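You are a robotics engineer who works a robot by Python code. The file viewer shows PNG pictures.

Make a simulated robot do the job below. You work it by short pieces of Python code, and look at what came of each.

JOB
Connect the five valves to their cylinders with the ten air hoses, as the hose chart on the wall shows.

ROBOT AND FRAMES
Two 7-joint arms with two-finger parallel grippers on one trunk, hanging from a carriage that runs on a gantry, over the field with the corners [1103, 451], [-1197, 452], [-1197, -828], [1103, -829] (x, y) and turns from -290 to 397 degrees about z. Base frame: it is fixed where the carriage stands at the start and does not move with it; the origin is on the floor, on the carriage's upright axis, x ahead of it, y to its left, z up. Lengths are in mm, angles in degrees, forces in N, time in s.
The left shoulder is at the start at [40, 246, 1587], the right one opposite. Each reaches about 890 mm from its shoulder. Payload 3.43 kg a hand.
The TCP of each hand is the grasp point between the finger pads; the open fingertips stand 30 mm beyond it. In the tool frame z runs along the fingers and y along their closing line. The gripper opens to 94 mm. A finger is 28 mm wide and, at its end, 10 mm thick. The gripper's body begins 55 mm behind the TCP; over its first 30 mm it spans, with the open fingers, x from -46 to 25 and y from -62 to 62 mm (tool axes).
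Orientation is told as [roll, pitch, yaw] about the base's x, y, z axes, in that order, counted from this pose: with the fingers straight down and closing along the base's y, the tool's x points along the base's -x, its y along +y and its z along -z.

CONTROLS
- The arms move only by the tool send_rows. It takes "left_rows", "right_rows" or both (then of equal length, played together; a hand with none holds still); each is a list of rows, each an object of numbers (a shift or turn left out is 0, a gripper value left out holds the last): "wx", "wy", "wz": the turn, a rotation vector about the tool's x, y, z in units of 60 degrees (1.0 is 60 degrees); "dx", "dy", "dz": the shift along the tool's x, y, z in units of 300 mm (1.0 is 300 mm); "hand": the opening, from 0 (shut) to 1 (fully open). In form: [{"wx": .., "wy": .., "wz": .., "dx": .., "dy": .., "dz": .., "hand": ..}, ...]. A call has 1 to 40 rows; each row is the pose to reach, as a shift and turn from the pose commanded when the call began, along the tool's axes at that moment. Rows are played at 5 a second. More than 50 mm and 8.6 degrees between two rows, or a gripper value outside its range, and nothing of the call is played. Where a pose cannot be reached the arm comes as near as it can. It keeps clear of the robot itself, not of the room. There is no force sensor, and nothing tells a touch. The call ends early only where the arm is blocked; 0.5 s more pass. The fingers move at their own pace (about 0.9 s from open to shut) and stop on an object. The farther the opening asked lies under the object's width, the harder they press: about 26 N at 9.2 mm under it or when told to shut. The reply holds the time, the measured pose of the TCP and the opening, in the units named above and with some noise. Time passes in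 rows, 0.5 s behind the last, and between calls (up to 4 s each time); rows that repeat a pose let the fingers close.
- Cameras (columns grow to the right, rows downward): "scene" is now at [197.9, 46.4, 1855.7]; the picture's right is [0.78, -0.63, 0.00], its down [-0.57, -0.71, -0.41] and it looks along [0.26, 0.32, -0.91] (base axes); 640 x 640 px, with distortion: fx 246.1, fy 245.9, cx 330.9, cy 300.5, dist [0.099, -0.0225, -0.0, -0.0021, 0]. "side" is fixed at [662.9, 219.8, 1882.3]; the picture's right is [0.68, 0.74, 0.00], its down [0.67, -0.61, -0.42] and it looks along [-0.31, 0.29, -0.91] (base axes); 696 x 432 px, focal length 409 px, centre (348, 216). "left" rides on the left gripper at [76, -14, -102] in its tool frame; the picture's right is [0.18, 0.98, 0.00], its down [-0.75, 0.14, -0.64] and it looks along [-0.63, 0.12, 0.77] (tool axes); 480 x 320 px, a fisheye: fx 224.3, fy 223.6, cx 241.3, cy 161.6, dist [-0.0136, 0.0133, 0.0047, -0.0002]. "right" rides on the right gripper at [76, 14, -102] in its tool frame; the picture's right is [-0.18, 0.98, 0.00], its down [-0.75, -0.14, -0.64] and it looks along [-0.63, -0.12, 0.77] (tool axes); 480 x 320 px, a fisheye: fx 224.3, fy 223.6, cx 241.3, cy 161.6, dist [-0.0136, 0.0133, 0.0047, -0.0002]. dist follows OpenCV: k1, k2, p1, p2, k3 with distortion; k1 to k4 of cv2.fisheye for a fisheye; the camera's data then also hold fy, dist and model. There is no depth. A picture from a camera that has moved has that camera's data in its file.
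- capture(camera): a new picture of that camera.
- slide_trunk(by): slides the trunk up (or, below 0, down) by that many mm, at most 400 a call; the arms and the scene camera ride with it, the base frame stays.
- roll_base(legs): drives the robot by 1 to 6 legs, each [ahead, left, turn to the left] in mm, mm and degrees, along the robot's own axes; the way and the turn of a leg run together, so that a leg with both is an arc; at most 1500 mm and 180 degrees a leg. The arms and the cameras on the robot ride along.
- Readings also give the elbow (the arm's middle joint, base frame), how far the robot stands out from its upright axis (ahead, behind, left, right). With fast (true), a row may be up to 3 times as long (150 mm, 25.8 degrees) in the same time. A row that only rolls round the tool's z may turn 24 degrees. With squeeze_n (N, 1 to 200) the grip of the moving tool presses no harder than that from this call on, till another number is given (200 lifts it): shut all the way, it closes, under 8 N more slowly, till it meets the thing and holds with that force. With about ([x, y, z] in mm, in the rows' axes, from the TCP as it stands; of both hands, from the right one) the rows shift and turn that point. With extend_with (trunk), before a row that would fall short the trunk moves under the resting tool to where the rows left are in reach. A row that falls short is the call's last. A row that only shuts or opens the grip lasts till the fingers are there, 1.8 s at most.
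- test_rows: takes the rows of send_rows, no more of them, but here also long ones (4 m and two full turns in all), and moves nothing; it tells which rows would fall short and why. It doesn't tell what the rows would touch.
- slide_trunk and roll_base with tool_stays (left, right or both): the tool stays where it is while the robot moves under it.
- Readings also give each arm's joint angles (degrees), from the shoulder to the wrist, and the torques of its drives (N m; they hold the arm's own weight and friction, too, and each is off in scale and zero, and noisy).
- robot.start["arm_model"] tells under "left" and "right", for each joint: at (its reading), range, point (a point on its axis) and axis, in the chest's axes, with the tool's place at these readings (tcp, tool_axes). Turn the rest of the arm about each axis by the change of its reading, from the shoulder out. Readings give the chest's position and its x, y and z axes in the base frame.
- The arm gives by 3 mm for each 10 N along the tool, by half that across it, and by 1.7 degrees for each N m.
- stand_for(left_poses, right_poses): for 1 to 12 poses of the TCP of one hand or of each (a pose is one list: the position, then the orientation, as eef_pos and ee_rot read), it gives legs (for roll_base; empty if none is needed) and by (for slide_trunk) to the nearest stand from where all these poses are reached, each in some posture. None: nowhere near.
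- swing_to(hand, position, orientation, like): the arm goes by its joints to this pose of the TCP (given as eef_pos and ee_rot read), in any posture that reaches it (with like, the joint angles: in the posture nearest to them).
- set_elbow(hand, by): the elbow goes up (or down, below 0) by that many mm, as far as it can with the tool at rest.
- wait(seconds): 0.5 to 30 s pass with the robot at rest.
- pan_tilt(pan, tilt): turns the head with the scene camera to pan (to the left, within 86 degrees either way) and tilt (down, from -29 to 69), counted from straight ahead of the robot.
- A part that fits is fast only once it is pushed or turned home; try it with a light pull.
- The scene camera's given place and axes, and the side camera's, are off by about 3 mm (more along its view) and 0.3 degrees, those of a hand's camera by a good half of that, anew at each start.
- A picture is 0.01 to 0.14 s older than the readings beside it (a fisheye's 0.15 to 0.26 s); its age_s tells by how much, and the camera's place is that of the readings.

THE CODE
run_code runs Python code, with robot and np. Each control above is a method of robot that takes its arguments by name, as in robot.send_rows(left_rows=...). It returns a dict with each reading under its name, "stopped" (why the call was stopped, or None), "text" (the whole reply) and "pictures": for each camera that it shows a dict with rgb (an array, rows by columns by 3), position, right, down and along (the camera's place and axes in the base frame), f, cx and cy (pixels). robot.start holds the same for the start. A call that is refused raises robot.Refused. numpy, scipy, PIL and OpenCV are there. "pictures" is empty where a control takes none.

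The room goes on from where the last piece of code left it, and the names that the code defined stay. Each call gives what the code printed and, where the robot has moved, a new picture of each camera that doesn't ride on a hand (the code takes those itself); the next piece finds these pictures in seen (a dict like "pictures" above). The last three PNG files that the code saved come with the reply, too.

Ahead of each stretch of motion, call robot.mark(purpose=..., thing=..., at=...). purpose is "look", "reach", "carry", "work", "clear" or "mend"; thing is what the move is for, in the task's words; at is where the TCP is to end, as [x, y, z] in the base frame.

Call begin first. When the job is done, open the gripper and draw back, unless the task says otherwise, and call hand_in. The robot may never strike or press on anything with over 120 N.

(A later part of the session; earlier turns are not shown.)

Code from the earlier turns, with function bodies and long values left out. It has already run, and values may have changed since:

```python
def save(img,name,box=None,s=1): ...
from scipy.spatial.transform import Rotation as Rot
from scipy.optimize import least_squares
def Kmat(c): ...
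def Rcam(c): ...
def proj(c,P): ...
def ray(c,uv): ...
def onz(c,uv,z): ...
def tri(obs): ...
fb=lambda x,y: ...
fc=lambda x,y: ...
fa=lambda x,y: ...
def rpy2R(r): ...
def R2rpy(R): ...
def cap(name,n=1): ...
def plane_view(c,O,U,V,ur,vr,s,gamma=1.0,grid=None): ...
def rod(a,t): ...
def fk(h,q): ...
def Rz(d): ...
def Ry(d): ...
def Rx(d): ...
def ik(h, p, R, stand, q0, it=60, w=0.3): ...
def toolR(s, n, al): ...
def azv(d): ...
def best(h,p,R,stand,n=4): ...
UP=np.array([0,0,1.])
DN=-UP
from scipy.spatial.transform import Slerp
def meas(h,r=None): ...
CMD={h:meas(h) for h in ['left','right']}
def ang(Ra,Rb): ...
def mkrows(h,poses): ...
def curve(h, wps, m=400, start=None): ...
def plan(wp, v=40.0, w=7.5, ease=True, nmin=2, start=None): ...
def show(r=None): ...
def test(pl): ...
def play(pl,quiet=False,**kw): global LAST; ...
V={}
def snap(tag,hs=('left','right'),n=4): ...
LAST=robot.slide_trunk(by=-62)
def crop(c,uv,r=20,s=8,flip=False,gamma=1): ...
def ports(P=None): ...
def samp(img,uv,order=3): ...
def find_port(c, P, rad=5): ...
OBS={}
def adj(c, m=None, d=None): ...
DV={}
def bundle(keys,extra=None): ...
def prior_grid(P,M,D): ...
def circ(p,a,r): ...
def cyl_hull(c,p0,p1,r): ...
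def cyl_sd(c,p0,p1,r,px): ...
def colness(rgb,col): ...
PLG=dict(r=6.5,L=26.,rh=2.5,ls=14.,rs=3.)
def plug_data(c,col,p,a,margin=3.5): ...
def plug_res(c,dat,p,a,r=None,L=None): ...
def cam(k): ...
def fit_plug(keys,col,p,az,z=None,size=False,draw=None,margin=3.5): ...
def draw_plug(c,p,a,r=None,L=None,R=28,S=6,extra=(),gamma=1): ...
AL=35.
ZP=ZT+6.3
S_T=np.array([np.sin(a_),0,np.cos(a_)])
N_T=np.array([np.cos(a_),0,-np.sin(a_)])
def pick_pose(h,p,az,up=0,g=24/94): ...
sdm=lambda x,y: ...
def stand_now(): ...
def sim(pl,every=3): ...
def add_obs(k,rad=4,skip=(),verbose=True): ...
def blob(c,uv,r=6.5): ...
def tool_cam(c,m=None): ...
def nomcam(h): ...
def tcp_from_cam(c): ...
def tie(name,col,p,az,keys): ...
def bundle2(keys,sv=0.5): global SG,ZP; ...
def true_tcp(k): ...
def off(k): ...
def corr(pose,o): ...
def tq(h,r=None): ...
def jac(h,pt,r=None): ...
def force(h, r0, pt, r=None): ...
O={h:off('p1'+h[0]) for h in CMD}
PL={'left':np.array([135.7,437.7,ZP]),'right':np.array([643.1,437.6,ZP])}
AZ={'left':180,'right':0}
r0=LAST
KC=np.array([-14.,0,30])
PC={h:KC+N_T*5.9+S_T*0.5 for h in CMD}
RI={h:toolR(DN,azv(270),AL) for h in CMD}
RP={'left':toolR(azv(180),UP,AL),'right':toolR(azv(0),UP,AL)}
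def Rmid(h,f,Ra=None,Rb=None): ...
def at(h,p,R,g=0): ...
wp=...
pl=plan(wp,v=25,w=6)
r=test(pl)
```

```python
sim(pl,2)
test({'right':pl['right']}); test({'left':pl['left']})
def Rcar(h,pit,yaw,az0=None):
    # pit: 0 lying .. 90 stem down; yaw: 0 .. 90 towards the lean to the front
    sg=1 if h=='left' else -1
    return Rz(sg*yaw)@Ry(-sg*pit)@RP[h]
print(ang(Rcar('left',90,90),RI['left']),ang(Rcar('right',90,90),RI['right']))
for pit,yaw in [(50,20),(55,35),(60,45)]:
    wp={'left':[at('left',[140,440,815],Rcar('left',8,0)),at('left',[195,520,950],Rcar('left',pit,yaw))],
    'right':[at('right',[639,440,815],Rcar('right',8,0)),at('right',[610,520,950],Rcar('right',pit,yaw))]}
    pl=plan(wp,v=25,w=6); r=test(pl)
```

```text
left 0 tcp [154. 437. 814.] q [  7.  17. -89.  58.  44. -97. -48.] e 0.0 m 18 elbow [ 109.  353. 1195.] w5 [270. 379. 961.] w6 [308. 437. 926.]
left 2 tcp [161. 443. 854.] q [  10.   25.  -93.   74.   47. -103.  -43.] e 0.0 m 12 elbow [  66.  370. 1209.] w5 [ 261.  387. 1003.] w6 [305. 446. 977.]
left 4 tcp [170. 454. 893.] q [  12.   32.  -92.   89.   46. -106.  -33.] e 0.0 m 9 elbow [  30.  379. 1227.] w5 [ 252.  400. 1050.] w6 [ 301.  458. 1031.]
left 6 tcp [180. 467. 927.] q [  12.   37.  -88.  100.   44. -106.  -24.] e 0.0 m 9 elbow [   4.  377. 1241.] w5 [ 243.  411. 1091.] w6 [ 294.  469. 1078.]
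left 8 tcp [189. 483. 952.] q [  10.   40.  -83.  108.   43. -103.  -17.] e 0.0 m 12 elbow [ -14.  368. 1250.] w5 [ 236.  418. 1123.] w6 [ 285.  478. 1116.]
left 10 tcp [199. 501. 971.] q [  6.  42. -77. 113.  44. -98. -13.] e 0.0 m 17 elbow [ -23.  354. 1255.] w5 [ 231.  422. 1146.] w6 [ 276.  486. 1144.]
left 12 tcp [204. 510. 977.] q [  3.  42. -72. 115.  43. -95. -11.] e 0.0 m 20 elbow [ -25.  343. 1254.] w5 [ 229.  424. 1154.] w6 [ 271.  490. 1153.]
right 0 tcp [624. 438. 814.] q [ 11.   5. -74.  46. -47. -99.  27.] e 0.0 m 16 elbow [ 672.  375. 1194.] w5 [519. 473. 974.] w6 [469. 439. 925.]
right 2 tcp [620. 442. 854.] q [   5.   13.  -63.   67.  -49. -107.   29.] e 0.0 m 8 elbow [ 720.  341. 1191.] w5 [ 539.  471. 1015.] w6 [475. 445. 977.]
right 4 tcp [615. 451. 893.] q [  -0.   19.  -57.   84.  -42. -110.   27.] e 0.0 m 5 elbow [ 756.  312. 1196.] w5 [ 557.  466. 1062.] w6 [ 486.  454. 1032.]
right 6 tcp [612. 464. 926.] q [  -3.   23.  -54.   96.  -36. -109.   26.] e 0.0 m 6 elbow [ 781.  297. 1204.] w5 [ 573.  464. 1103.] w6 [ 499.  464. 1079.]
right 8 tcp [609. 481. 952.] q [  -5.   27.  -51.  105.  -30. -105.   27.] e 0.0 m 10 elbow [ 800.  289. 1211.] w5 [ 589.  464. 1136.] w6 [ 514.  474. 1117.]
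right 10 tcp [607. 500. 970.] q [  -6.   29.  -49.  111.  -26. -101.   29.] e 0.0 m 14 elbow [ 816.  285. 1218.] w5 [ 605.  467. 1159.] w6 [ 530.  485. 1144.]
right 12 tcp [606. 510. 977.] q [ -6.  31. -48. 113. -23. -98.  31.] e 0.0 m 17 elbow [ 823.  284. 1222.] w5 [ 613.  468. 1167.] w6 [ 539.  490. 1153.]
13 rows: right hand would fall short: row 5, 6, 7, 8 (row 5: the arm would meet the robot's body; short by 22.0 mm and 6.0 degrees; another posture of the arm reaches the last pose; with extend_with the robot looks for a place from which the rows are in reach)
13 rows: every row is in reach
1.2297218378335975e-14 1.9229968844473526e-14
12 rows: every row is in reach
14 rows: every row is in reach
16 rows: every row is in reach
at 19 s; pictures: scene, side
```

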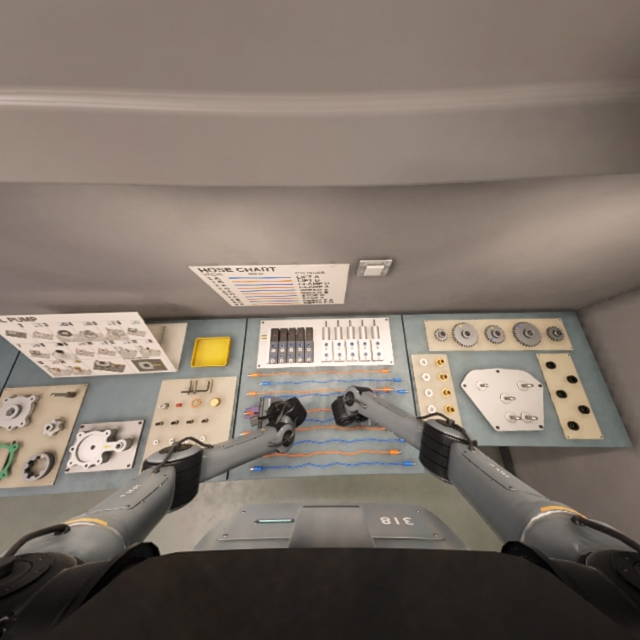

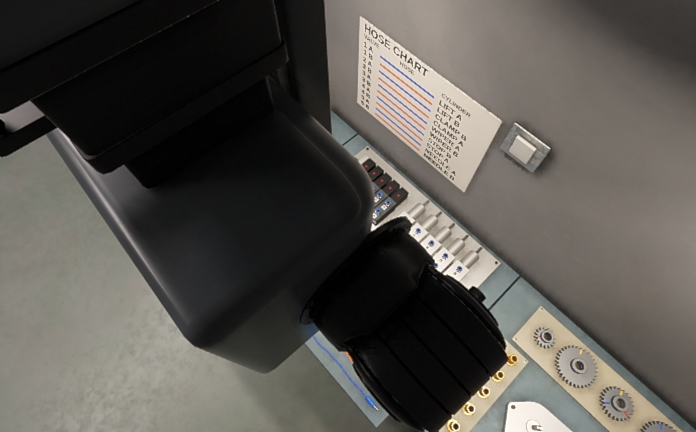

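```python
pit,yaw=55,35
wp={'left':[at('left',[140,440,815],Rcar('left',8,0)),at('left',[195,520,950],Rcar('left',pit,yaw))],
    'right':[at('right',[639,440,815],Rcar('right',8,0)),at('right',[610,520,950],Rcar('right',pit,yaw))]}
pl=plan(wp,v=25,w=6)
robot.mark(purpose='carry',thing='orange hose to valve 3 B and WIPER B',at=[566,650,885])
play(pl)
snap('c1')
sc_=cap('scene',3)
save(np.vstack([V['c1l']['rgb'],V['c1r']['rgb']]),'a.png',None,2.2)
save(sc_['rgb'],'b.png',(220,290,440,490),5)
```

```text
left pos [186.4 516.1 976.5] meas-cmd [-1.33  1.19 -0.53] rot [-0.06  0.08  0.1 ] w 10.5 q [-27.   5. -14. 116.  54. -87. -92.]
right pos [617.9 514.7 974.4] meas-cmd [ 0.63 -0.21 -2.63] rot [ 0.19 -0.25  0.2 ] w 10.7 q [-23.   1.   1. 112. -67. -88.   9.]
t 21.9 chest [422.7, 265.5, 1525.1] stopped None
at 22 s; pictures: scene, side, a.png, b.png
```

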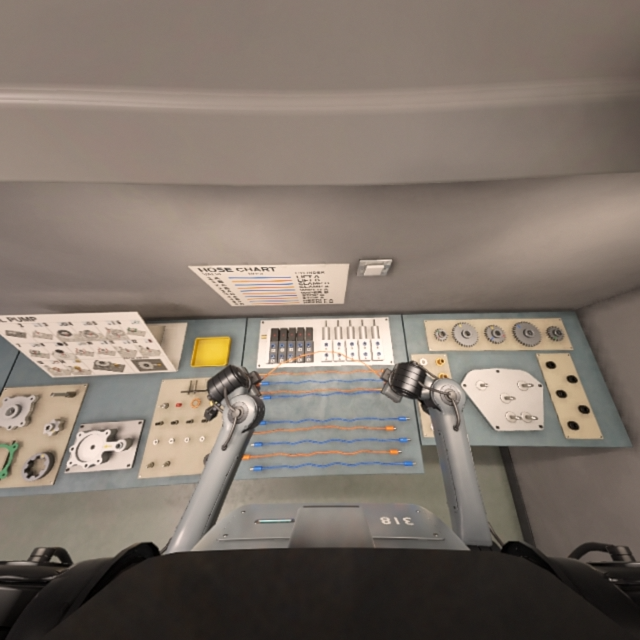

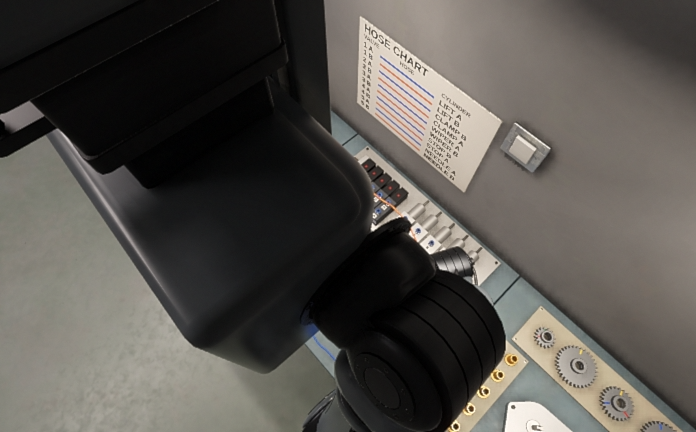

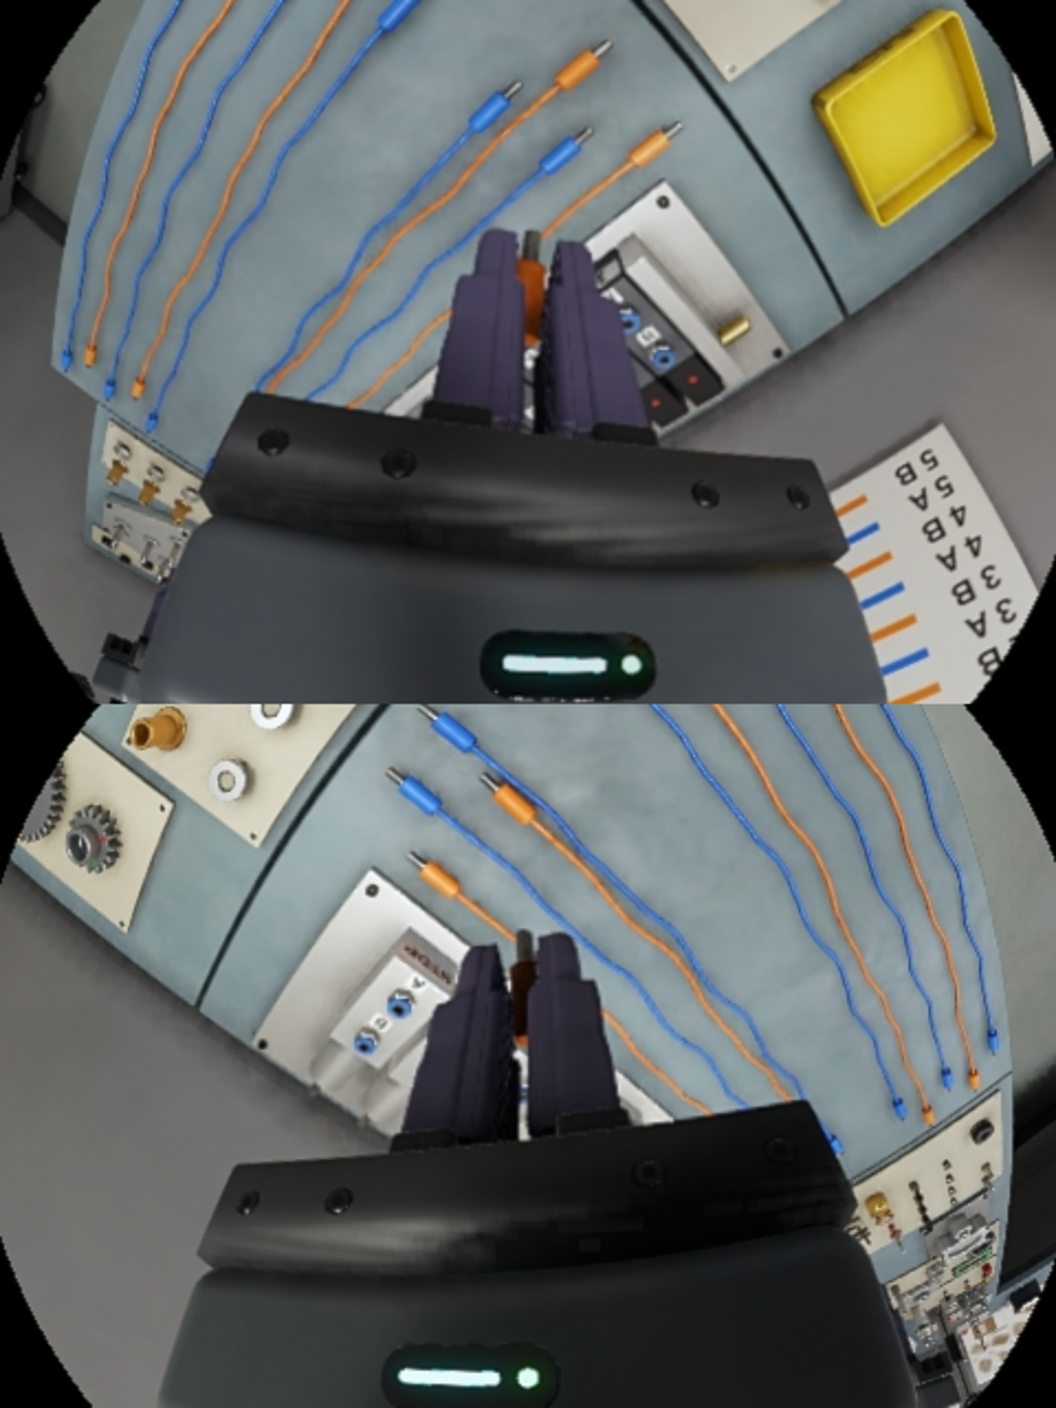

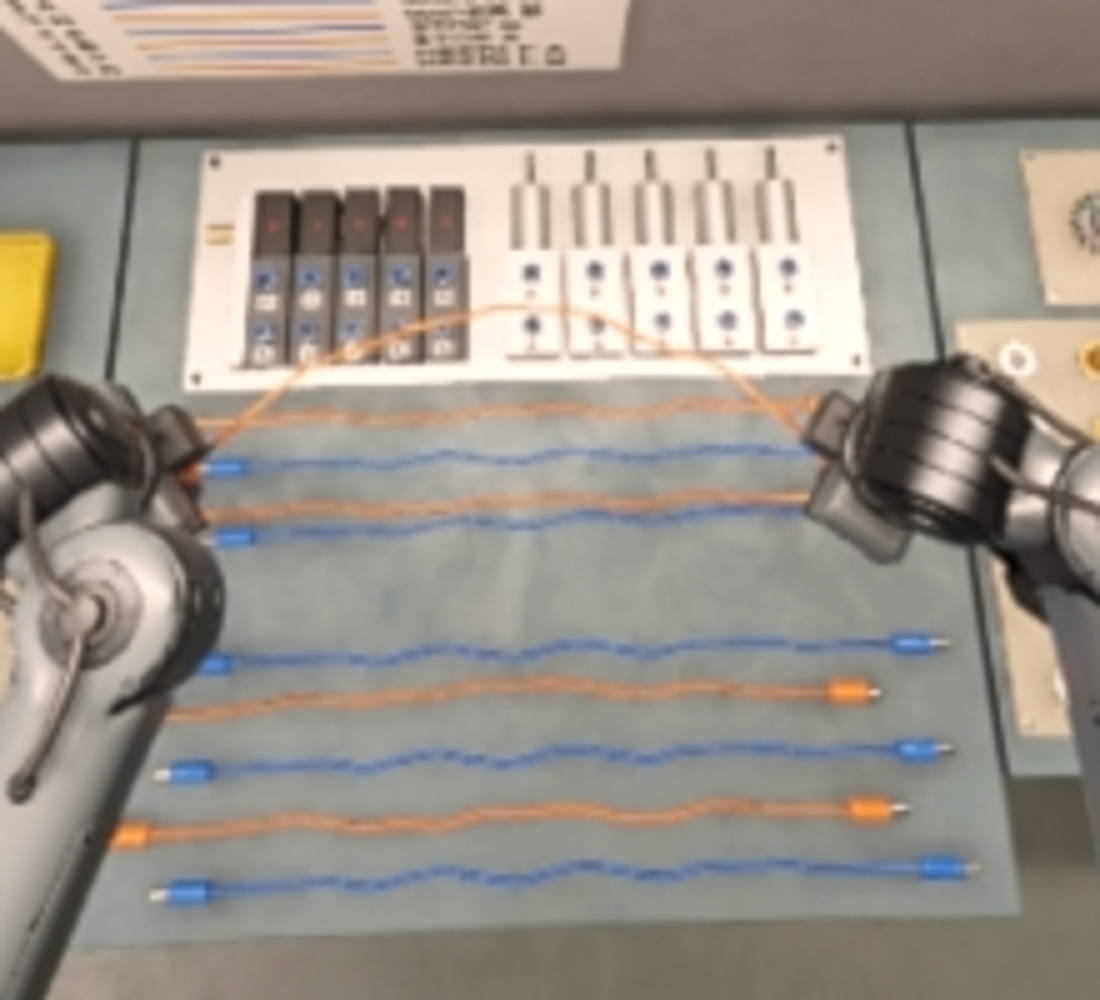

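```python
PP=ports(); print(PP['v3B'],PP['c4B'])
TG={'left':'v3B','right':'c4B'}
HALF=12.3+14
wp={h:[at(h,PP[TG[h]]+[(-12 if h=='left' else 6),-22,HALF+45],Rcar(h,86,80)),at(h,PP[TG[h]]+[0,0,HALF+10],RI[h])] for h in CMD}
pl=plan(wp,v=25,w=6); r=test(pl); assert 'every row' in r['text']
play(pl)
snap('h1',n=6)
sc_=cap('scene',3)
save(np.vstack([V['h1l']['rgb'][::-1,::-1],V['h1r']['rgb'][::-1,::-1]]),'a.png',None,2.2)
save(sc_['rgb'],'b.png',(220,270,440,470),5)
save(np.vstack([np.hstack([crop(V[k+h],(240,125),36,7,True,0.7) for k in ['p3','c1','h1']]) for h in 'lr']),'c.png')
```

```text
[280.18 667.51 843.2 ] [566.31 667.58 843.2 ]
14 rows: every row is in reach
left pos [279.6 645.5 895.5] meas-cmd [-0.58  0.77 -1.05] rot [-0.2  -0.08  0.14] w 0.1 q [-22.  -7. -11.  91.  17. -34.  -8.]
right pos [567.6 644.2 896.7] meas-cmd [ 1.29 -0.61  0.15] rot [ 0.2 -0.   0. ] w 10.7 q [-15.  10. -31.  89.  22. -39.  12.]
t 27.3 chest [422.8, 265.5, 1525.5] stopped None
at 28 s; pictures: scene, side, a.png, b.png, c.png
```

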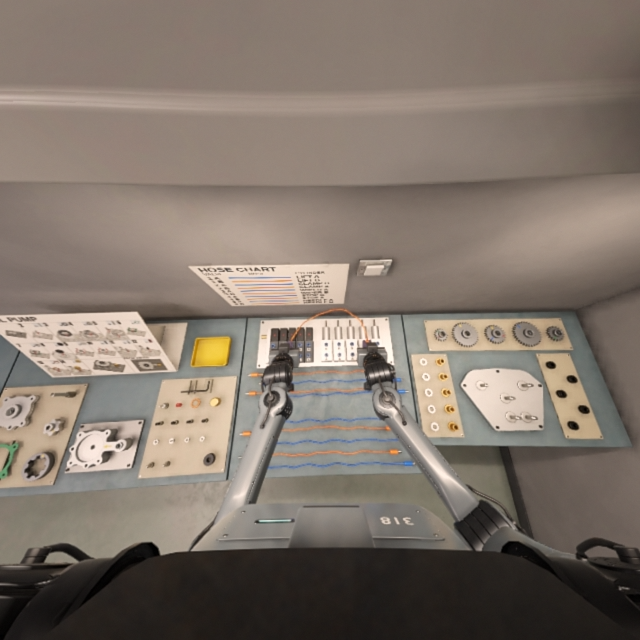

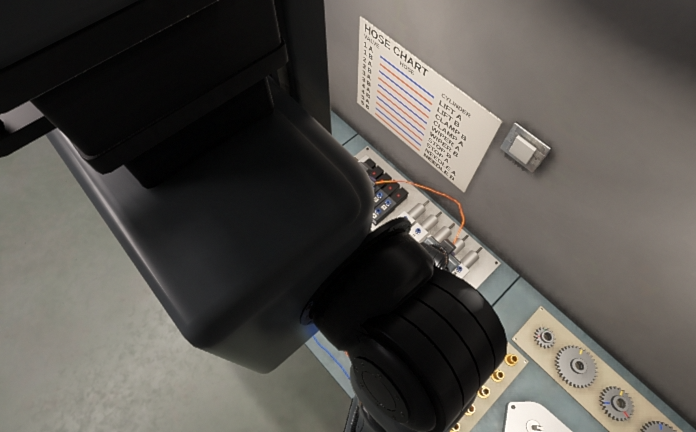

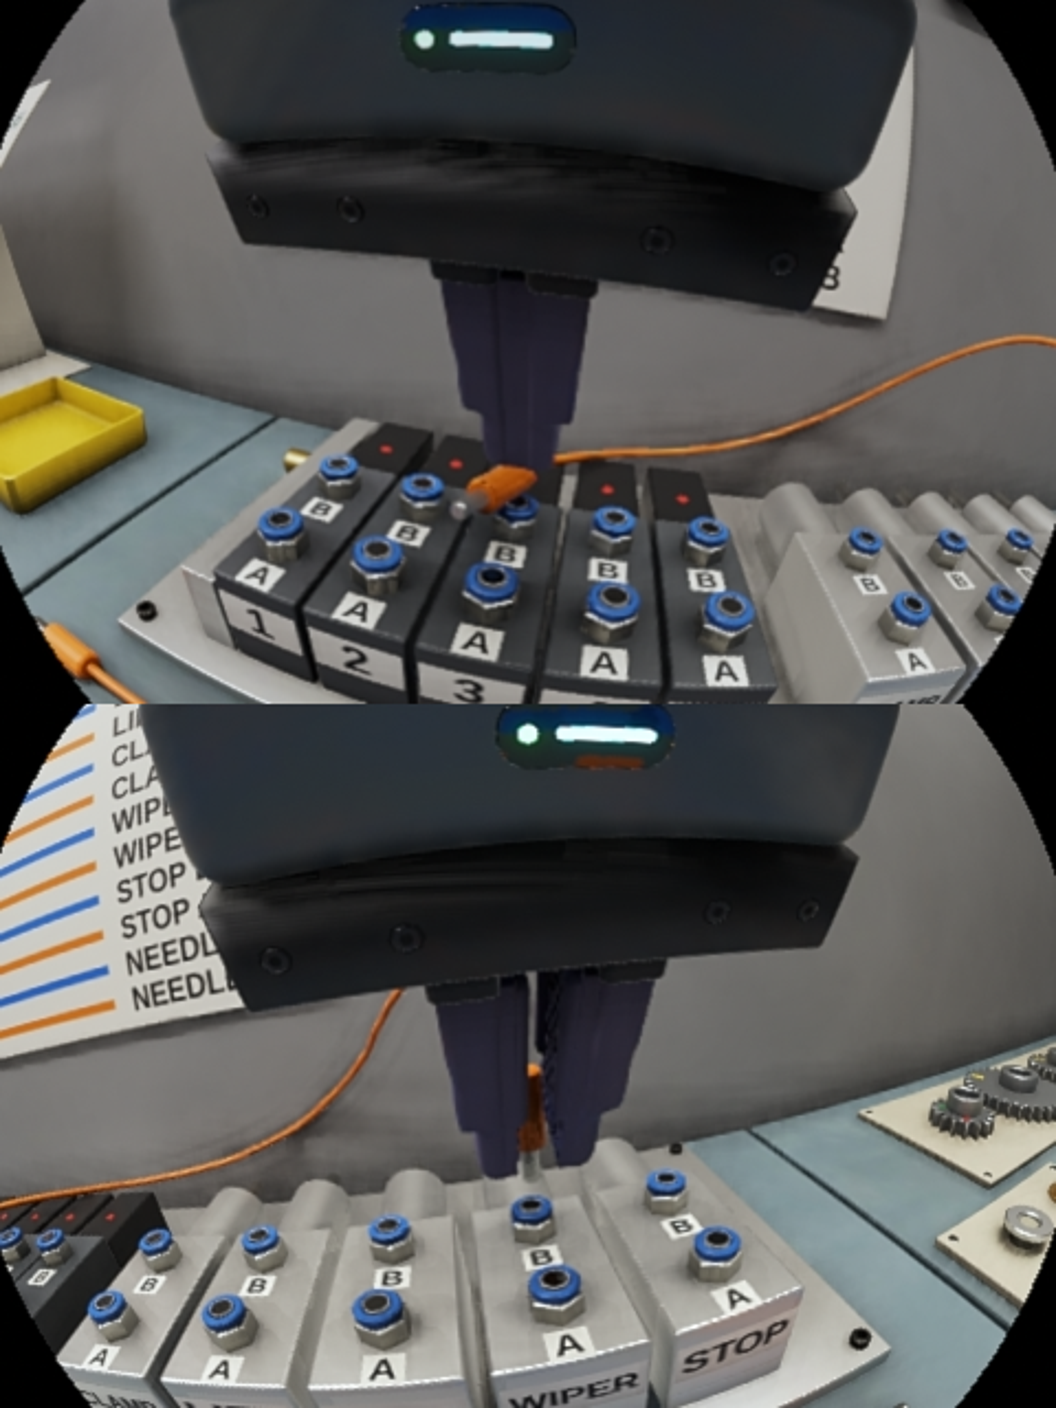

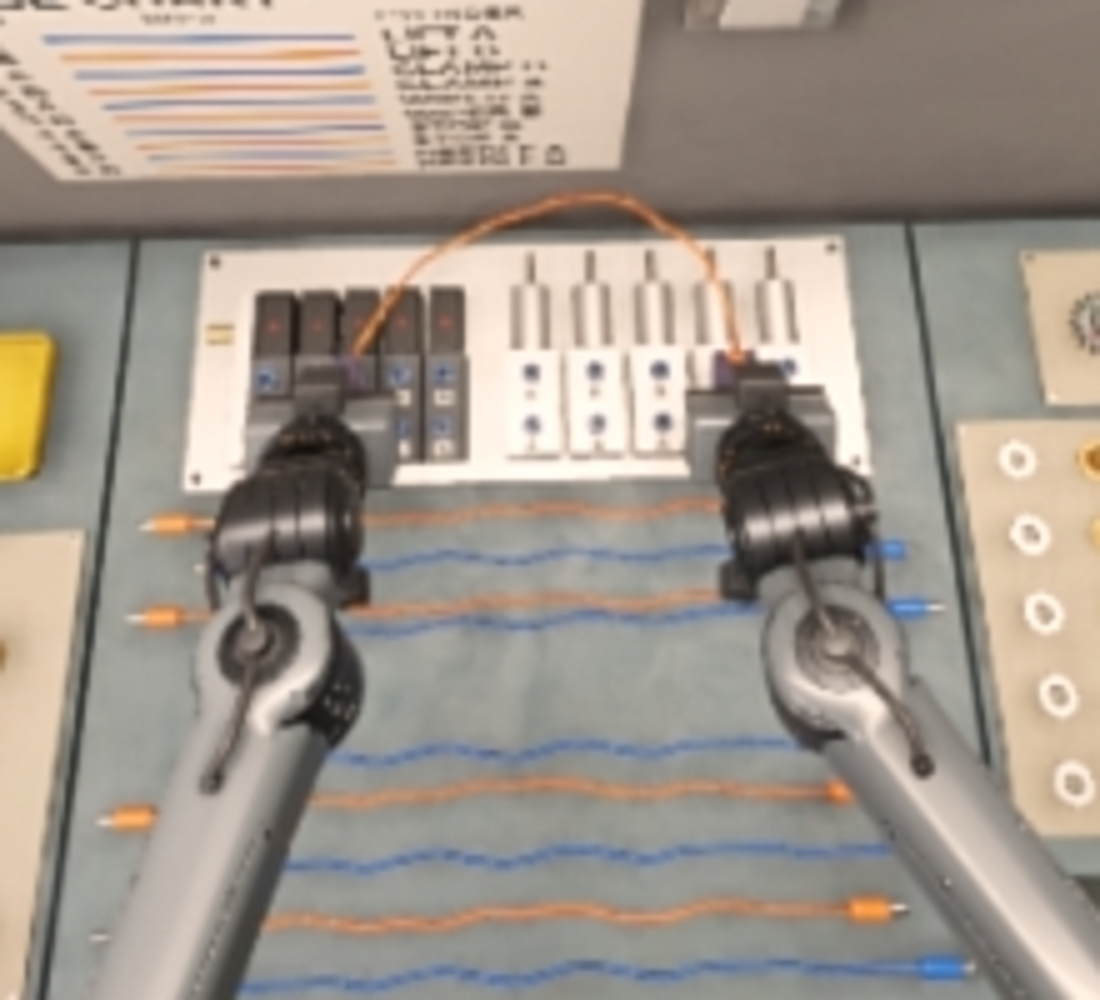

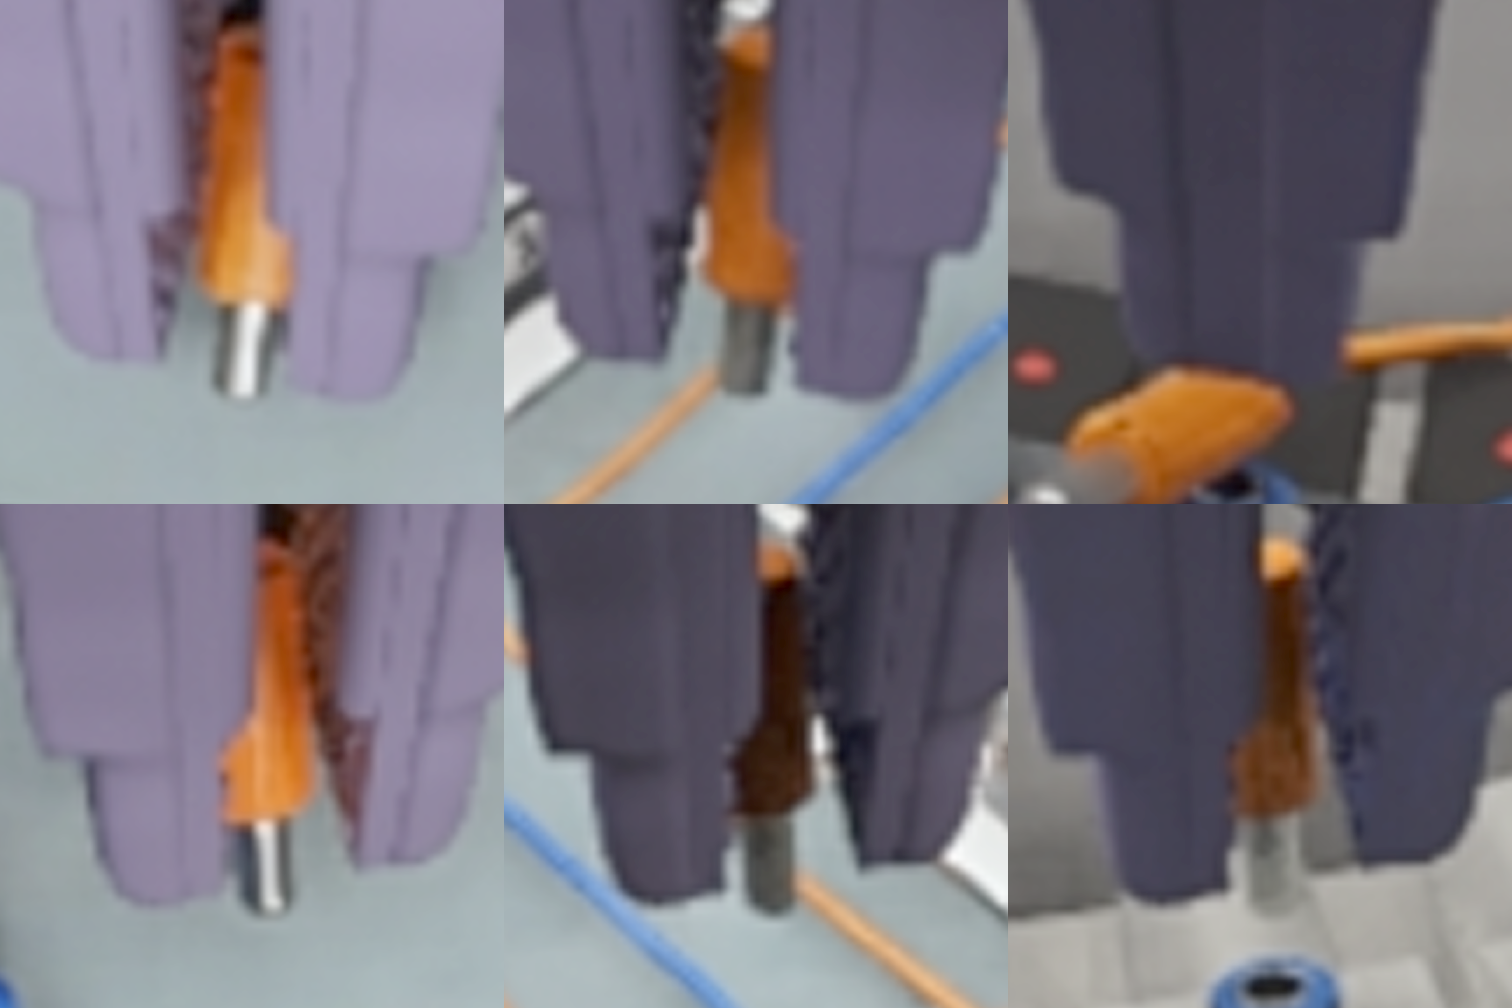

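```python
add_obs('h1r',3); add_obs('h1l',3,skip=('v3B','v2B'))
for k in ['c1l','c1r']: add_obs(k,4)
T=bundle2(list(OBS))
PP=ports()
def tcam(k):
    c=adj(nomcam(V[k]['hand'])); c['rgb']=V[k]['rgb']; return c
Y_T=np.array([0,1.,0])
def held_view(k,n=None,s=12,gamma=0.7):
    h=V[k]['hand']; O_=PC[h] if n is None else PC[h]+N_T*n
    return plane_view(tcam(k),O_,-Y_T,-S_T,(-12,12),(-48,24),s,gamma,4)
save(np.hstack([held_view(k) for k in ['p3r','c1r','h1r','p3l','c1l']]),'a.png')
p,R=true_tcp('h1r'); q=R.T@(PP['c4B']-p)-PC['right']; print('port from plug centre: s,n,y',q@S_T,q@N_T,q[1], 'tilt',R@S_T)
```

```text
h1r []
h1l ['v1A -0.3 0.5 (108)', 'c1A -0.6 0.7 (114)', 'v1B 0.0 0.3 (103)', 'c1B -0.3 0.7 (97)', 'v2A -0.4 0.5 (107)', 'c2A -0.4 0.5 (92)', 'c2B -0.1 0.5 (84)', 'v3A -0.6 0.7 (92)', 'c3B -0.2 0.6 (70)', 'v4A -0.3 0.8 (104)', 'v4B -0.2 0.4 (115)', 'v5A -0.5 0.5 (109)', 'v5B -0.2 0.5 (106)']
c1l ['v1A -0.1 1.3 (74)', 'v1B -0.1 1.3 (83)']
c1r ['c5A -0.8 -0.5 (119)', 'c5B -0.8 -0.8 (98)']
{'vx': 212.09, 'vp': 34.01, 'cx': 416.2, 'cp': 50.0, 'y': 627.57, 'dy': 39.99, 'z': 843.21, 'yaw': -0.03} sd [0.26 0.02 0.25 0.02 0.4  0.02 0.48 0.05]
mount {'left': array([ 0.57,  0.12, -0.91, -0.22, -0.01, -0.01]), 'right': array([ 2.09,  0.07,  0.78, -0.06, -0.16, -0.14])} sd [0.25 0.37 0.47 0.08 0.06 0.05 0.31 0.38 0.47 0.09 0.07 0.05]
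screws [ 25.16 -66.06  21.08  38.39] ZP 786.3427166093211 0.9204047384199753
left [  76.59  -13.53 -103.08]
right [  75.07   15.95 -101.75]
k0l [-0.59 -0.57  0.61  0.01 -0.   -0.02] rms 0.09 21
k1l [-0.23  0.11  0.16  0.05 -0.06  0.  ] rms 0.12 21
k0r [-0.04  0.93 -0.2   0.06 -0.05 -0.01] rms 0.09 21
k1r [-0.06  0.02 -0.68 -0.02  0.05 -0.06] rms 0.11 21
s0l [ 0.11  0.38  0.26  0.13 -0.    0.01] rms 0.23 14
p1l [-0.02 -0.16 -0.04  0.   -0.01  0.03] rms 0.11 6
p1r [ 0.13 -0.28 -0.27 -0.07 -0.06  0.01] rms 0.11 12
s0r [-0.01  0.2   0.14  0.06 -0.01  0.02] rms 0.14 6
code16:58: RuntimeWarning: Mean of empty slice.
  e=np.array([proj(cam(k),pp[n])-OBS[k][n] for n in OBS[k]]+[proj(cam(k),T[t])-TIE[t][1][k] for t in tk if k in TIE[t][1]]); print(k,D[k],'rms',np.sqrt((e**2).mean()).round(2),len(e))
numpy/_core/_methods.py:144: RuntimeWarning: invalid value encountered in scalar divide
  ret = ret.dtype.type(ret / rcount)
h1r [ 0. -0.  0.  0.  0.  0.] rms nan 0
h1l [ 0.25 -0.33  0.1   0.    0.02  0.02] rms 0.15 13
c1l [ 0.09 -0.32 -0.2  -0.05 -0.   -0.02] rms 0.05 2
c1r [ 0.3   0.17  0.09  0.03 -0.03 -0.03] rms 0.06 2
port from plug centre: s,n,y 35.241122930086654 -1.6365910195283224 -0.2307033859131601 tilt [ 0.  0. -1.]
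at 28 s; pictures: a.png
```

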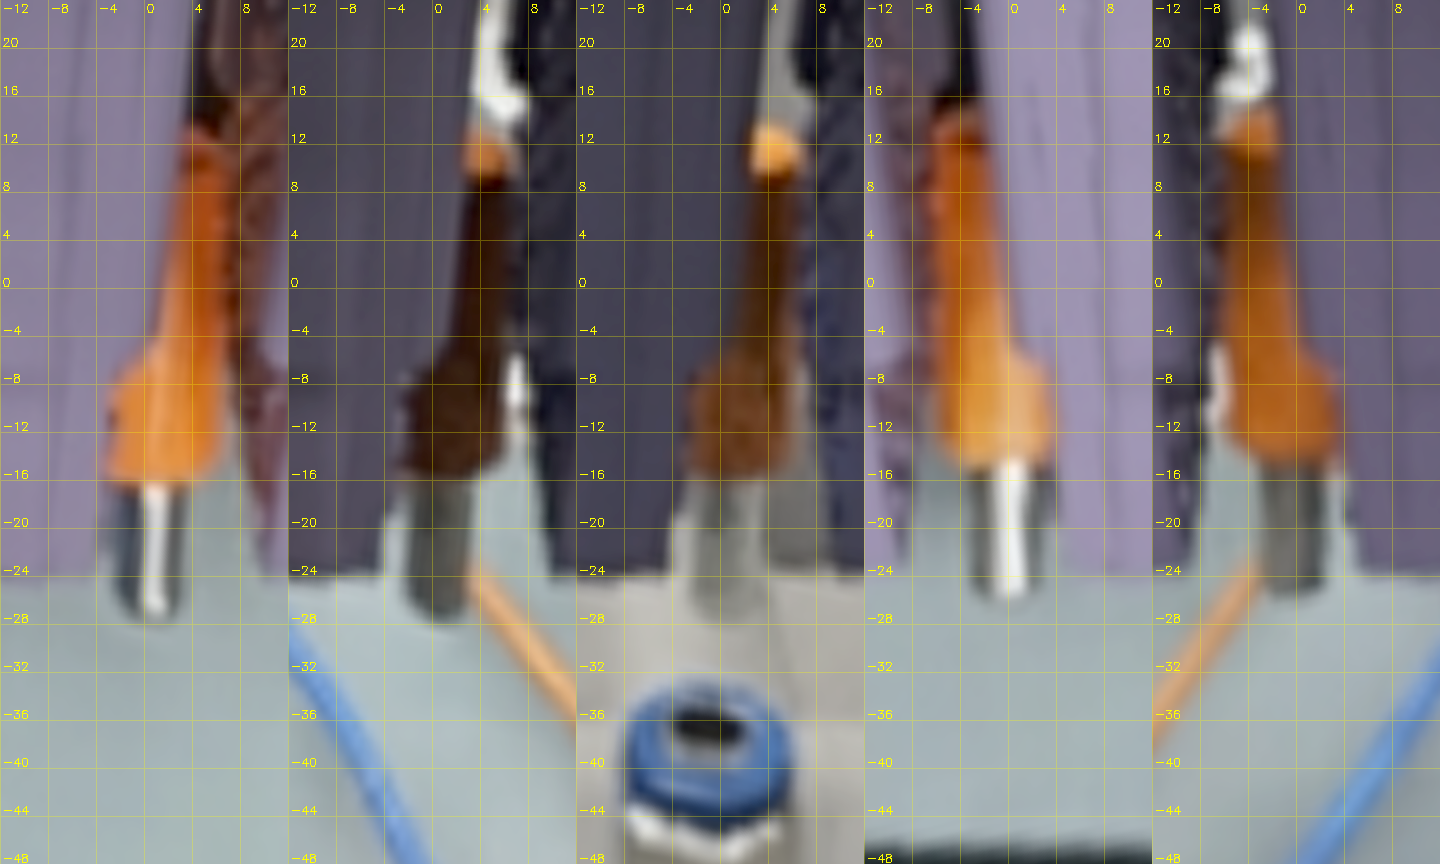

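```python
add_obs('h1r',7)
def pnp(k,prior=(3,0.3)):
    pp=ports(); ns=list(OBS[k]); P=np.array([pp[n] for n in ns]); U=np.array([OBS[k][n] for n in ns])
    s=least_squares(lambda d:np.r_[(proj(adj(V[k],None,d),P)-U).ravel()/0.2,d/([prior[0]]*3+[prior[1]]*3)],np.zeros(6),loss='soft_l1',f_scale=2)
    e=proj(adj(V[k],None,s.x),P)-U
    return s.x,np.sqrt((e**2).mean()),np.sqrt(np.diag(np.linalg.inv(s.jac.T@s.jac)))
print(pnp('h1r',(5,2)),pnp('h1l',(5,2)))
for k in ['h1r','h1l']: print(k,tcp_from_cam(V[k])[0]-V[k]['tcp'][0],np.degrees(Rot.from_matrix(tcp_from_cam(V[k])[1]@V[k]['tcp'][1].T).as_rotvec()))
```

```text
h1r ['c1A 1.0 -3.3 (101)', 'c1B 1.3 -4.3 (89)', 'c2A 0.0 -3.4 (105)', 'c2B 0.5 -4.2 (107)', 'c3A -0.9 -3.4 (100)', 'c3B -0.6 -4.2 (113)', 'c4A -2.0 -2.4 (118)', 'c4B -1.7 -3.6 (99)', 'c5A -2.4 -3.3 (123)', 'v5B 3.1 -4.7 (70)', 'c5B -2.5 -4.0 (120)']
(array([1.86, 1.18, 1.02, 0.24, 0.14, 0.07]), np.float64(0.2569335683988489), array([0.26, 0.32, 0.4 , 0.18, 0.06, 0.07])) (array([ 0.4 , -0.51, -0.01,  0.08,  0.05,  0.05]), np.float64(0.14201886949186818), array([0.2 , 0.27, 0.34, 0.16, 0.04, 0.05]))
h1r [-1.62 -1.2  -1.23] [-0.12 -0.03  0.07]
h1l [1.12 1.91 1.05] [ 0.05 -0.05 -0.06]
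at 28 s; pictures: none, as the robot has not moved
```

```python
def fuse(c):
    if c.get('fused'): return
    p,R=tcp_from_cam(c); pm,Rm=c['tcp']; c['tcp_cam']=(p,R)
    p=(p+pm)/2; R=Slerp([0,1],Rot.from_matrix([R,Rm]))(0.5).as_matrix(); n=nomcam(c['hand']); Rc=R@Rcam(n).T
    c.update(position=p+R@n['position'],right=Rc[:,0],down=Rc[:,1],along=Rc[:,2],fused=True)
for k in V: fuse(V[k])
def snap(tag,hs=('left','right'),n=4):
    for h in hs:
        c=cap(h,n); c['tcp']=meas(h); c['hand']=h; c['cmd']=CMD[h]; c['w']=LAST[h+'_width']; c['read']=LAST; fuse(c); V[tag+h[0]]=c; DV.pop(tag+h[0],None)
DV.clear()
for k in ['p2l','p2r','p3l','p3r']: add_obs(k,5)
T=bundle2(list(OBS))
PLUGS={'o1L':(136,569.5),'o1R':(643.5,569.5),'b1L':(180.5,536.5),'b1R':(687.5,536.7),'o2L':(137,502),'o2R':(642.5,503.5),'b2L':(190.5,485.5),'b2R':(697.8,495),
 'o3L':(135.7,437.7),'o3R':(643,437.6),'b3L':(180,404),'b3R':(687,405),'o4L':(131,374),'o4R':(637.5,375.3),'b4L':(174,340),'b4R':(680.6,339.4),'o5L':(136,306),'o5R':(643,306),'b5L':(180,273),'b5R':(687,273)}
TIE={}
for n,xy in PLUGS.items():
    p=np.r_[xy,ZP]; obs={}; txt=[]
    for k in OBS:
        if k[0]=='s' or (n[:2]=='o3' and k[:2] not in('p1','p2')): continue
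        c=cam(k); uv=proj(c,p)
        if not(14<uv[0]<466 and 14<uv[1]<306) or np.hypot(*(uv-[241,162]))>240 or np.linalg.norm(p-c['position'])>340: continue
        try:
            if colness(c['rgb'],n[0])[int(uv[1]),int(uv[0])]<0.3: continue
            x,e=fit_plug([k],n[0],p,180 if n[2]=='L' else 0,z=ZP,size=True)
        except Exception as ex: continue
        ok=e<0.125 and abs(x[4]-6.35)<0.55 and abs(x[5]-24.8)<1.3
        if ok: obs[k]=proj(c,x[:3])
        txt.append('%s%s %.1f %.1f r%.1f L%.1f'%('' if ok else 'x',k,x[0],x[1],x[4],x[5]))
    print(n,txt)
    if len(obs)>=2: TIE[n]=[p,obs]
T=bundle2(list(OBS)); print(T)
```

```text
p2l []
p2r []
p3l ['v1A 0.0 -1.9 (91)']
p3r ['c4A -0.5 -3.5 (97)', 'c5A -0.8 -3.4 (100)']
{'vx': 211.85, 'vp': 34.01, 'cx': 416.01, 'cp': 50.0, 'y': 626.98, 'dy': 39.99, 'z': 842.51, 'yaw': -0.02} sd [0.23 0.02 0.22 0.02 0.36 0.02 0.4  0.05]
mount {'left': array([ 0.6 , -0.03, -0.72, -0.19, -0.  , -0.01]), 'right': array([ 1.94, -0.13,  0.9 , -0.06, -0.1 , -0.13])} sd [0.24 0.3  0.41 0.08 0.06 0.05 0.28 0.3  0.4  0.08 0.06 0.05]
screws [ 25.38 -65.93  21.01  38.27] ZP 786.0093875890967 0.8522668415363741
left [  76.59  -13.5  -102.83]
right [  75.17   15.82 -101.53]
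k0l [-0.55 -0.69  0.44 -0.01  0.03 -0.03] rms 0.08 21
k1l [-0.11  0.21  0.06  0.05 -0.05  0.  ] rms 0.12 21
k0r [-0.38  0.65 -0.15  0.05 -0.03 -0.01] rms 0.1 21
k1r [-0.12 -0.26 -0.86 -0.05  0.01 -0.03] rms 0.11 21
s0l [-0.04  0.32  0.16  0.09  0.02  0.04] rms 0.22 14
p1l [-0.01 -0.3  -0.16 -0.01 -0.01  0.03] rms 0.11 6
p1r [ 0.05 -0.09 -0.46 -0.06 -0.05  0.  ] rms 0.1 12
s0r [-0.02  0.07 -0.   -0.    0.    0.01] rms 0.14 6
h1r [ 0.55  0.11  0.37  0.05  0.05 -0.  ] rms 0.27 11
h1l [ 0.55 -0.12  0.18  0.02 -0.   -0.  ] rms 0.15 13
c1l [ 0.13 -0.17 -0.06 -0.02 -0.01 -0.02] rms 0.04 2
c1r [ 0.01 -0.08 -0.04 -0.01 -0.    0.  ] rms 0.06 2
p2l [-0.  0. -0.  0. -0.  0.] rms nan 0
p2r [-0.  0.  0. -0.  0.  0.] rms nan 0
p3l [-0.07  0.01  0.    0.    0.    0.01] rms 0.01 1
p3r [ 0.05  0.33  0.36  0.04 -0.   -0.  ] rms 0.12 2
o1L ['k1l 135.8 569.2 r6.7 L24.9', 'p1l 135.8 569.6 r6.4 L26.0', 'xc1l 136.8 569.3 r6.7 L27.3', 'p2l 136.4 569.4 r6.4 L25.9', 'p3l 136.5 568.7 r6.3 L25.9']
o1R ['k1r 643.2 568.9 r6.4 L25.5', 'p1r 643.3 569.0 r6.3 L26.0', 'xc1r 643.1 569.2 r6.7 L26.4', 'p2r 643.0 569.2 r6.1 L25.6', 'p3r 643.8 569.8 r6.1 L25.9']
b1L ['k1l 180.0 536.2 r6.6 L23.9', 'c1l 181.2 536.1 r6.4 L25.4']
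b1R ['k1r 687.4 536.0 r6.3 L24.0', 'p1r 687.3 536.0 r6.2 L24.6', 'c1r 686.9 536.4 r6.3 L25.7', 'p2r 687.2 536.3 r6.0 L25.0', 'p3r 688.1 536.5 r6.1 L24.9']
o2L ['xp1l 132.2 504.0 r6.2 L19.8', 'xc1l 136.5 503.3 r6.5 L26.7', 'p2l 136.3 503.3 r6.4 L25.3', 'p3l 136.5 502.6 r6.4 L25.4']
o2R ['xp1r 648.0 503.7 r5.8 L18.4', 'xc1r 643.1 503.4 r6.4 L26.3', 'xp2r 642.5 503.2 r6.2 L25.6', 'p3r 643.7 503.3 r6.2 L25.9']
b2L ['c1l 191.6 486.5 r6.4 L25.3']
b2R ['k1r 697.8 494.3 r6.3 L23.9', 'p1r 697.7 494.3 r6.1 L24.5', 'p2r 697.5 494.7 r6.1 L24.7', 'p3r 698.5 494.7 r6.1 L24.6']
o3L ['p1l 135.5 437.2 r6.6 L25.1', 'p2l 136.2 437.2 r6.4 L24.9']
o3R ['p1r 642.8 436.9 r6.3 L25.4', 'p2r 642.2 437.3 r6.1 L25.0']
b3L []
b3R ['p1r 686.8 403.8 r6.1 L24.8', 'p2r 686.3 403.9 r6.1 L24.8', 'p3r 687.9 403.6 r6.1 L24.7']
o4L ['p1l 129.5 373.6 r6.3 L25.3', 'p2l 130.4 373.6 r6.2 L25.1', 'p3l 130.9 372.8 r6.2 L25.0']
o4R ['p1r 637.3 374.6 r6.1 L25.6', 'p2r 636.1 375.0 r6.1 L25.3', 'p3r 637.8 374.2 r6.2 L25.4']
b4L ['xp1l 169.7 338.3 r5.9 L19.6', 'p2l 174.4 339.1 r6.1 L25.9', 'p3l 175.1 338.3 r6.1 L26.0']
b4R ['p1r 680.6 338.8 r6.2 L24.5', 'p2r 679.8 338.6 r6.1 L24.8', 'p3r 681.6 338.2 r6.1 L24.8']
o5L ['p1l 134.9 304.5 r6.3 L25.4', 'p2l 136.0 304.6 r6.1 L25.3', 'p3l 136.6 303.9 r6.1 L25.2']
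o5R ['p1r 642.6 304.6 r6.3 L26.0', 'p2r 641.2 304.8 r6.2 L25.7', 'p3r 643.4 303.9 r6.2 L25.9']
b5L ['p1l 179.4 270.9 r6.0 L25.8', 'p2l 180.6 271.2 r6.1 L25.9', 'p3l 181.3 270.5 r6.1 L26.0']
b5R ['p1r 686.6 271.7 r6.2 L24.7', 'p2r 685.6 270.8 r6.1 L25.1', 'p3r 687.6 270.7 r6.2 L25.0']
{'vx': 211.82, 'vp': 34.01, 'cx': 415.99, 'cp': 50.0, 'y': 627.0, 'dy': 39.99, 'z': 842.51, 'yaw': -0.02} sd [0.22 0.02 0.21 0.02 0.35 0.02 0.39 0.05]
mount {'left': array([ 0.64, -0.02, -0.68, -0.18,  0.  , -0.  ]), 'right': array([ 1.89, -0.12,  0.94, -0.06, -0.1 , -0.12])} sd [0.24 0.29 0.4  0.08 0.06 0.05 0.28 0.29 0.4  0.08 0.06 0.05]
screws [ 25.55 -66.05  20.93  38.12] ZP 786.8926955568339 0.637937396551747
left [  76.56  -13.45 -102.81]
right [  75.15   15.76 -101.5 ]
k0l [-0.51 -0.69  0.47 -0.01  0.02 -0.03] rms 0.08 20
k1l [-0.06  0.18  0.08  0.05 -0.05  0.01] rms 0.12 22
k0r [-0.42  0.63 -0.16  0.05 -0.03 -0.  ] rms 0.1 20
k1r [-0.14 -0.26 -0.81 -0.06  0.   -0.02] rms 0.12 22
s0l [-0.01  0.34  0.12  0.08  0.01  0.04] rms 0.22 13
p1l [ 0.4  -0.35 -0.25 -0.01 -0.05  0.15] rms 0.1 9
p1r [-0.14  0.1  -0.39 -0.08 -0.07 -0.02] rms 0.12 15
s0r [-0. -0.  0. -0.  0.  0.] rms nan 0
h1r [0.49 0.1  0.37 0.05 0.05 0.01] rms 0.27 11
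h1l [ 0.57 -0.14  0.2   0.02 -0.01 -0.  ] rms 0.15 13
c1l [ 0.1  -0.21 -0.02 -0.02 -0.01 -0.02] rms 0.08 3
c1r [ 0.03 -0.21  0.07 -0.02 -0.   -0.  ] rms 0.12 3
p2l [-0.11 -0.16  0.11 -0.01  0.01  0.01] rms 0.04 7
p2r [ 0.64 -0.21  0.05 -0.01 -0.02  0.13] rms 0.16 9
p3l [-0.46  0.38 -0.04  0.    0.05 -0.11] rms 0.07 7
p3r [-0.26  0.53  0.07  0.09  0.05 -0.09] rms 0.11 10
{'o1L': array([136.49, 568.5 , 786.89]), 'o1R': array([642.97, 568.48, 786.89]), 'b1L': array([180.73, 535.74, 786.89]), 'b1R': array([686.9 , 535.71, 786.89]), 'o2L': array([136.49, 502.71, 786.89]), 'b2R': array([697.15, 494.19, 786.89]), 'o3L': array([136.38, 437.06, 786.89]), 'o3R': array([642.47, 437.1 , 786.89]), 'b3R': array([686.36, 404.04, 786.89]), 'o4L': array([130.56, 373.72, 786.89]), 'o4R': array([636.77, 375.07, 786.89]), 'b4L': array([174.43, 339.4 , 786.89]), 'b4R': array([680.07, 339.22, 786.89]), 'o5L': array([136.11, 305.18, 786.89]), 'o5R': array([642.06, 305.34, 786.89]), 'b5L': array([180.44, 271.9 , 786.89]), 'b5R': array([685.97, 272.23, 786.89])}
at 28 s; pictures: none, as the robot has not moved
```

```python
PLG.update(r=6.2,L=24.7)
PP=ports()
for t in T: PLUGS[t]=tuple(T[t][:2])
PLUGS.update(o2R=(642.8,502.8),b2L=(191.5,486),b3L=(180.4,404))
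for h in 'lr': p,R=true_tcp('p3'+h); print(h,p,'n of plug',ZP-p[2]-PC['right']@N_T,'tilt',np.degrees((R@S_T)[2]))
p,R=true_tcp('p3r'); dn=ZP-(p+R@PC['right'])[2]; print(dn)
TIPT={'right':PC['right']+N_T*dn+S_T*26.8+np.array([0,-0.2,0])}
p,R=true_tcp('h1r'); tip=p+R@TIPT['right']; d=PP['c4B']-tip; print('tip',tip,'to port',d,'axis',R@S_T)
h='right'; r0=LAST
p0,Q0=CMD[h]
pl=plan({h:[(p0+[d[0],d[1],d[2]+3],Q0,0),(p0+[d[0],d[1],d[2]-5],Q0,0)]},v=4)
robot.mark(purpose='carry',thing='orange hose plug into WIPER B',at=list(pl[h][-1][0]))
play(pl); print(force(h,r0,PP['c4B']))
snap('i1',('right',)); add_obs('i1r',5,skip=('c4B',)); DV['i1r']=pnp('i1r',(0.7,0.08))[0]
p,R=true_tcp('i1r'); print('tip-port',p+R@TIPT['right']-PP['c4B'],off('i1r'))
save(np.hstack([held_view(k) for k in ['h1r','i1r']]+[crop(V['i1r'],(240,110),48,9,True,0.7)]),'a.png')
```

```text
l [152.79 438.46 809.43] n of plug 0.2332421022842155 tilt -0.3009948850019078
r [624.72 437.64 809.35] n of plug 0.31692213945488135 tilt 0.2665692024975644
0.237371871330879
tip [567.4  666.41 852.76] to port [ -1.41   0.54 -10.25] axis [-0.  0. -1.]
left pos [279.8 645.6 895.6] meas-cmd [-0.38  0.87 -0.95] rot [-0.2  -0.08  0.14] w 0.1 q [-22.  -7. -11.  91.  17. -34.  -8.]
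right pos [566.2 644.9 881.7] meas-cmd [ 1.3  -0.45  0.41] rot [ 0.5 -0.   0. ] w 10.7 q [-14.   9. -31.  86.  21. -36.  13.]
t 29.2 chest [422.8, 265.6, 1525.5] stopped None
(array([ 0.43, -2.05,  6.32]), array([-0.81, -0.93,  0.09, -2.15, -0.2 , -0.43,  0.05]))
i1r ['c1A 0.1 -0.3 (91)', 'c1B 0.6 -1.0 (80)', 'c2A 0.3 -0.3 (99)', 'c2B 0.2 -0.3 (98)', 'c3A 0.1 -0.4 (91)', 'c3B 0.2 -0.6 (102)', 'c4A 0.4 -0.1 (95)', 'c5A 0.3 -0.2 (114)', 'v5B 1.3 -0.8 (57)', 'c5B 0.0 -0.7 (113)']
tip-port [ 0.05  0.55 -4.11] (array([ 1.11, -0.65,  0.6 ]), array([0.01, 0.  , 0.  ]))
at 29 s; pictures: scene, side, a.png
```

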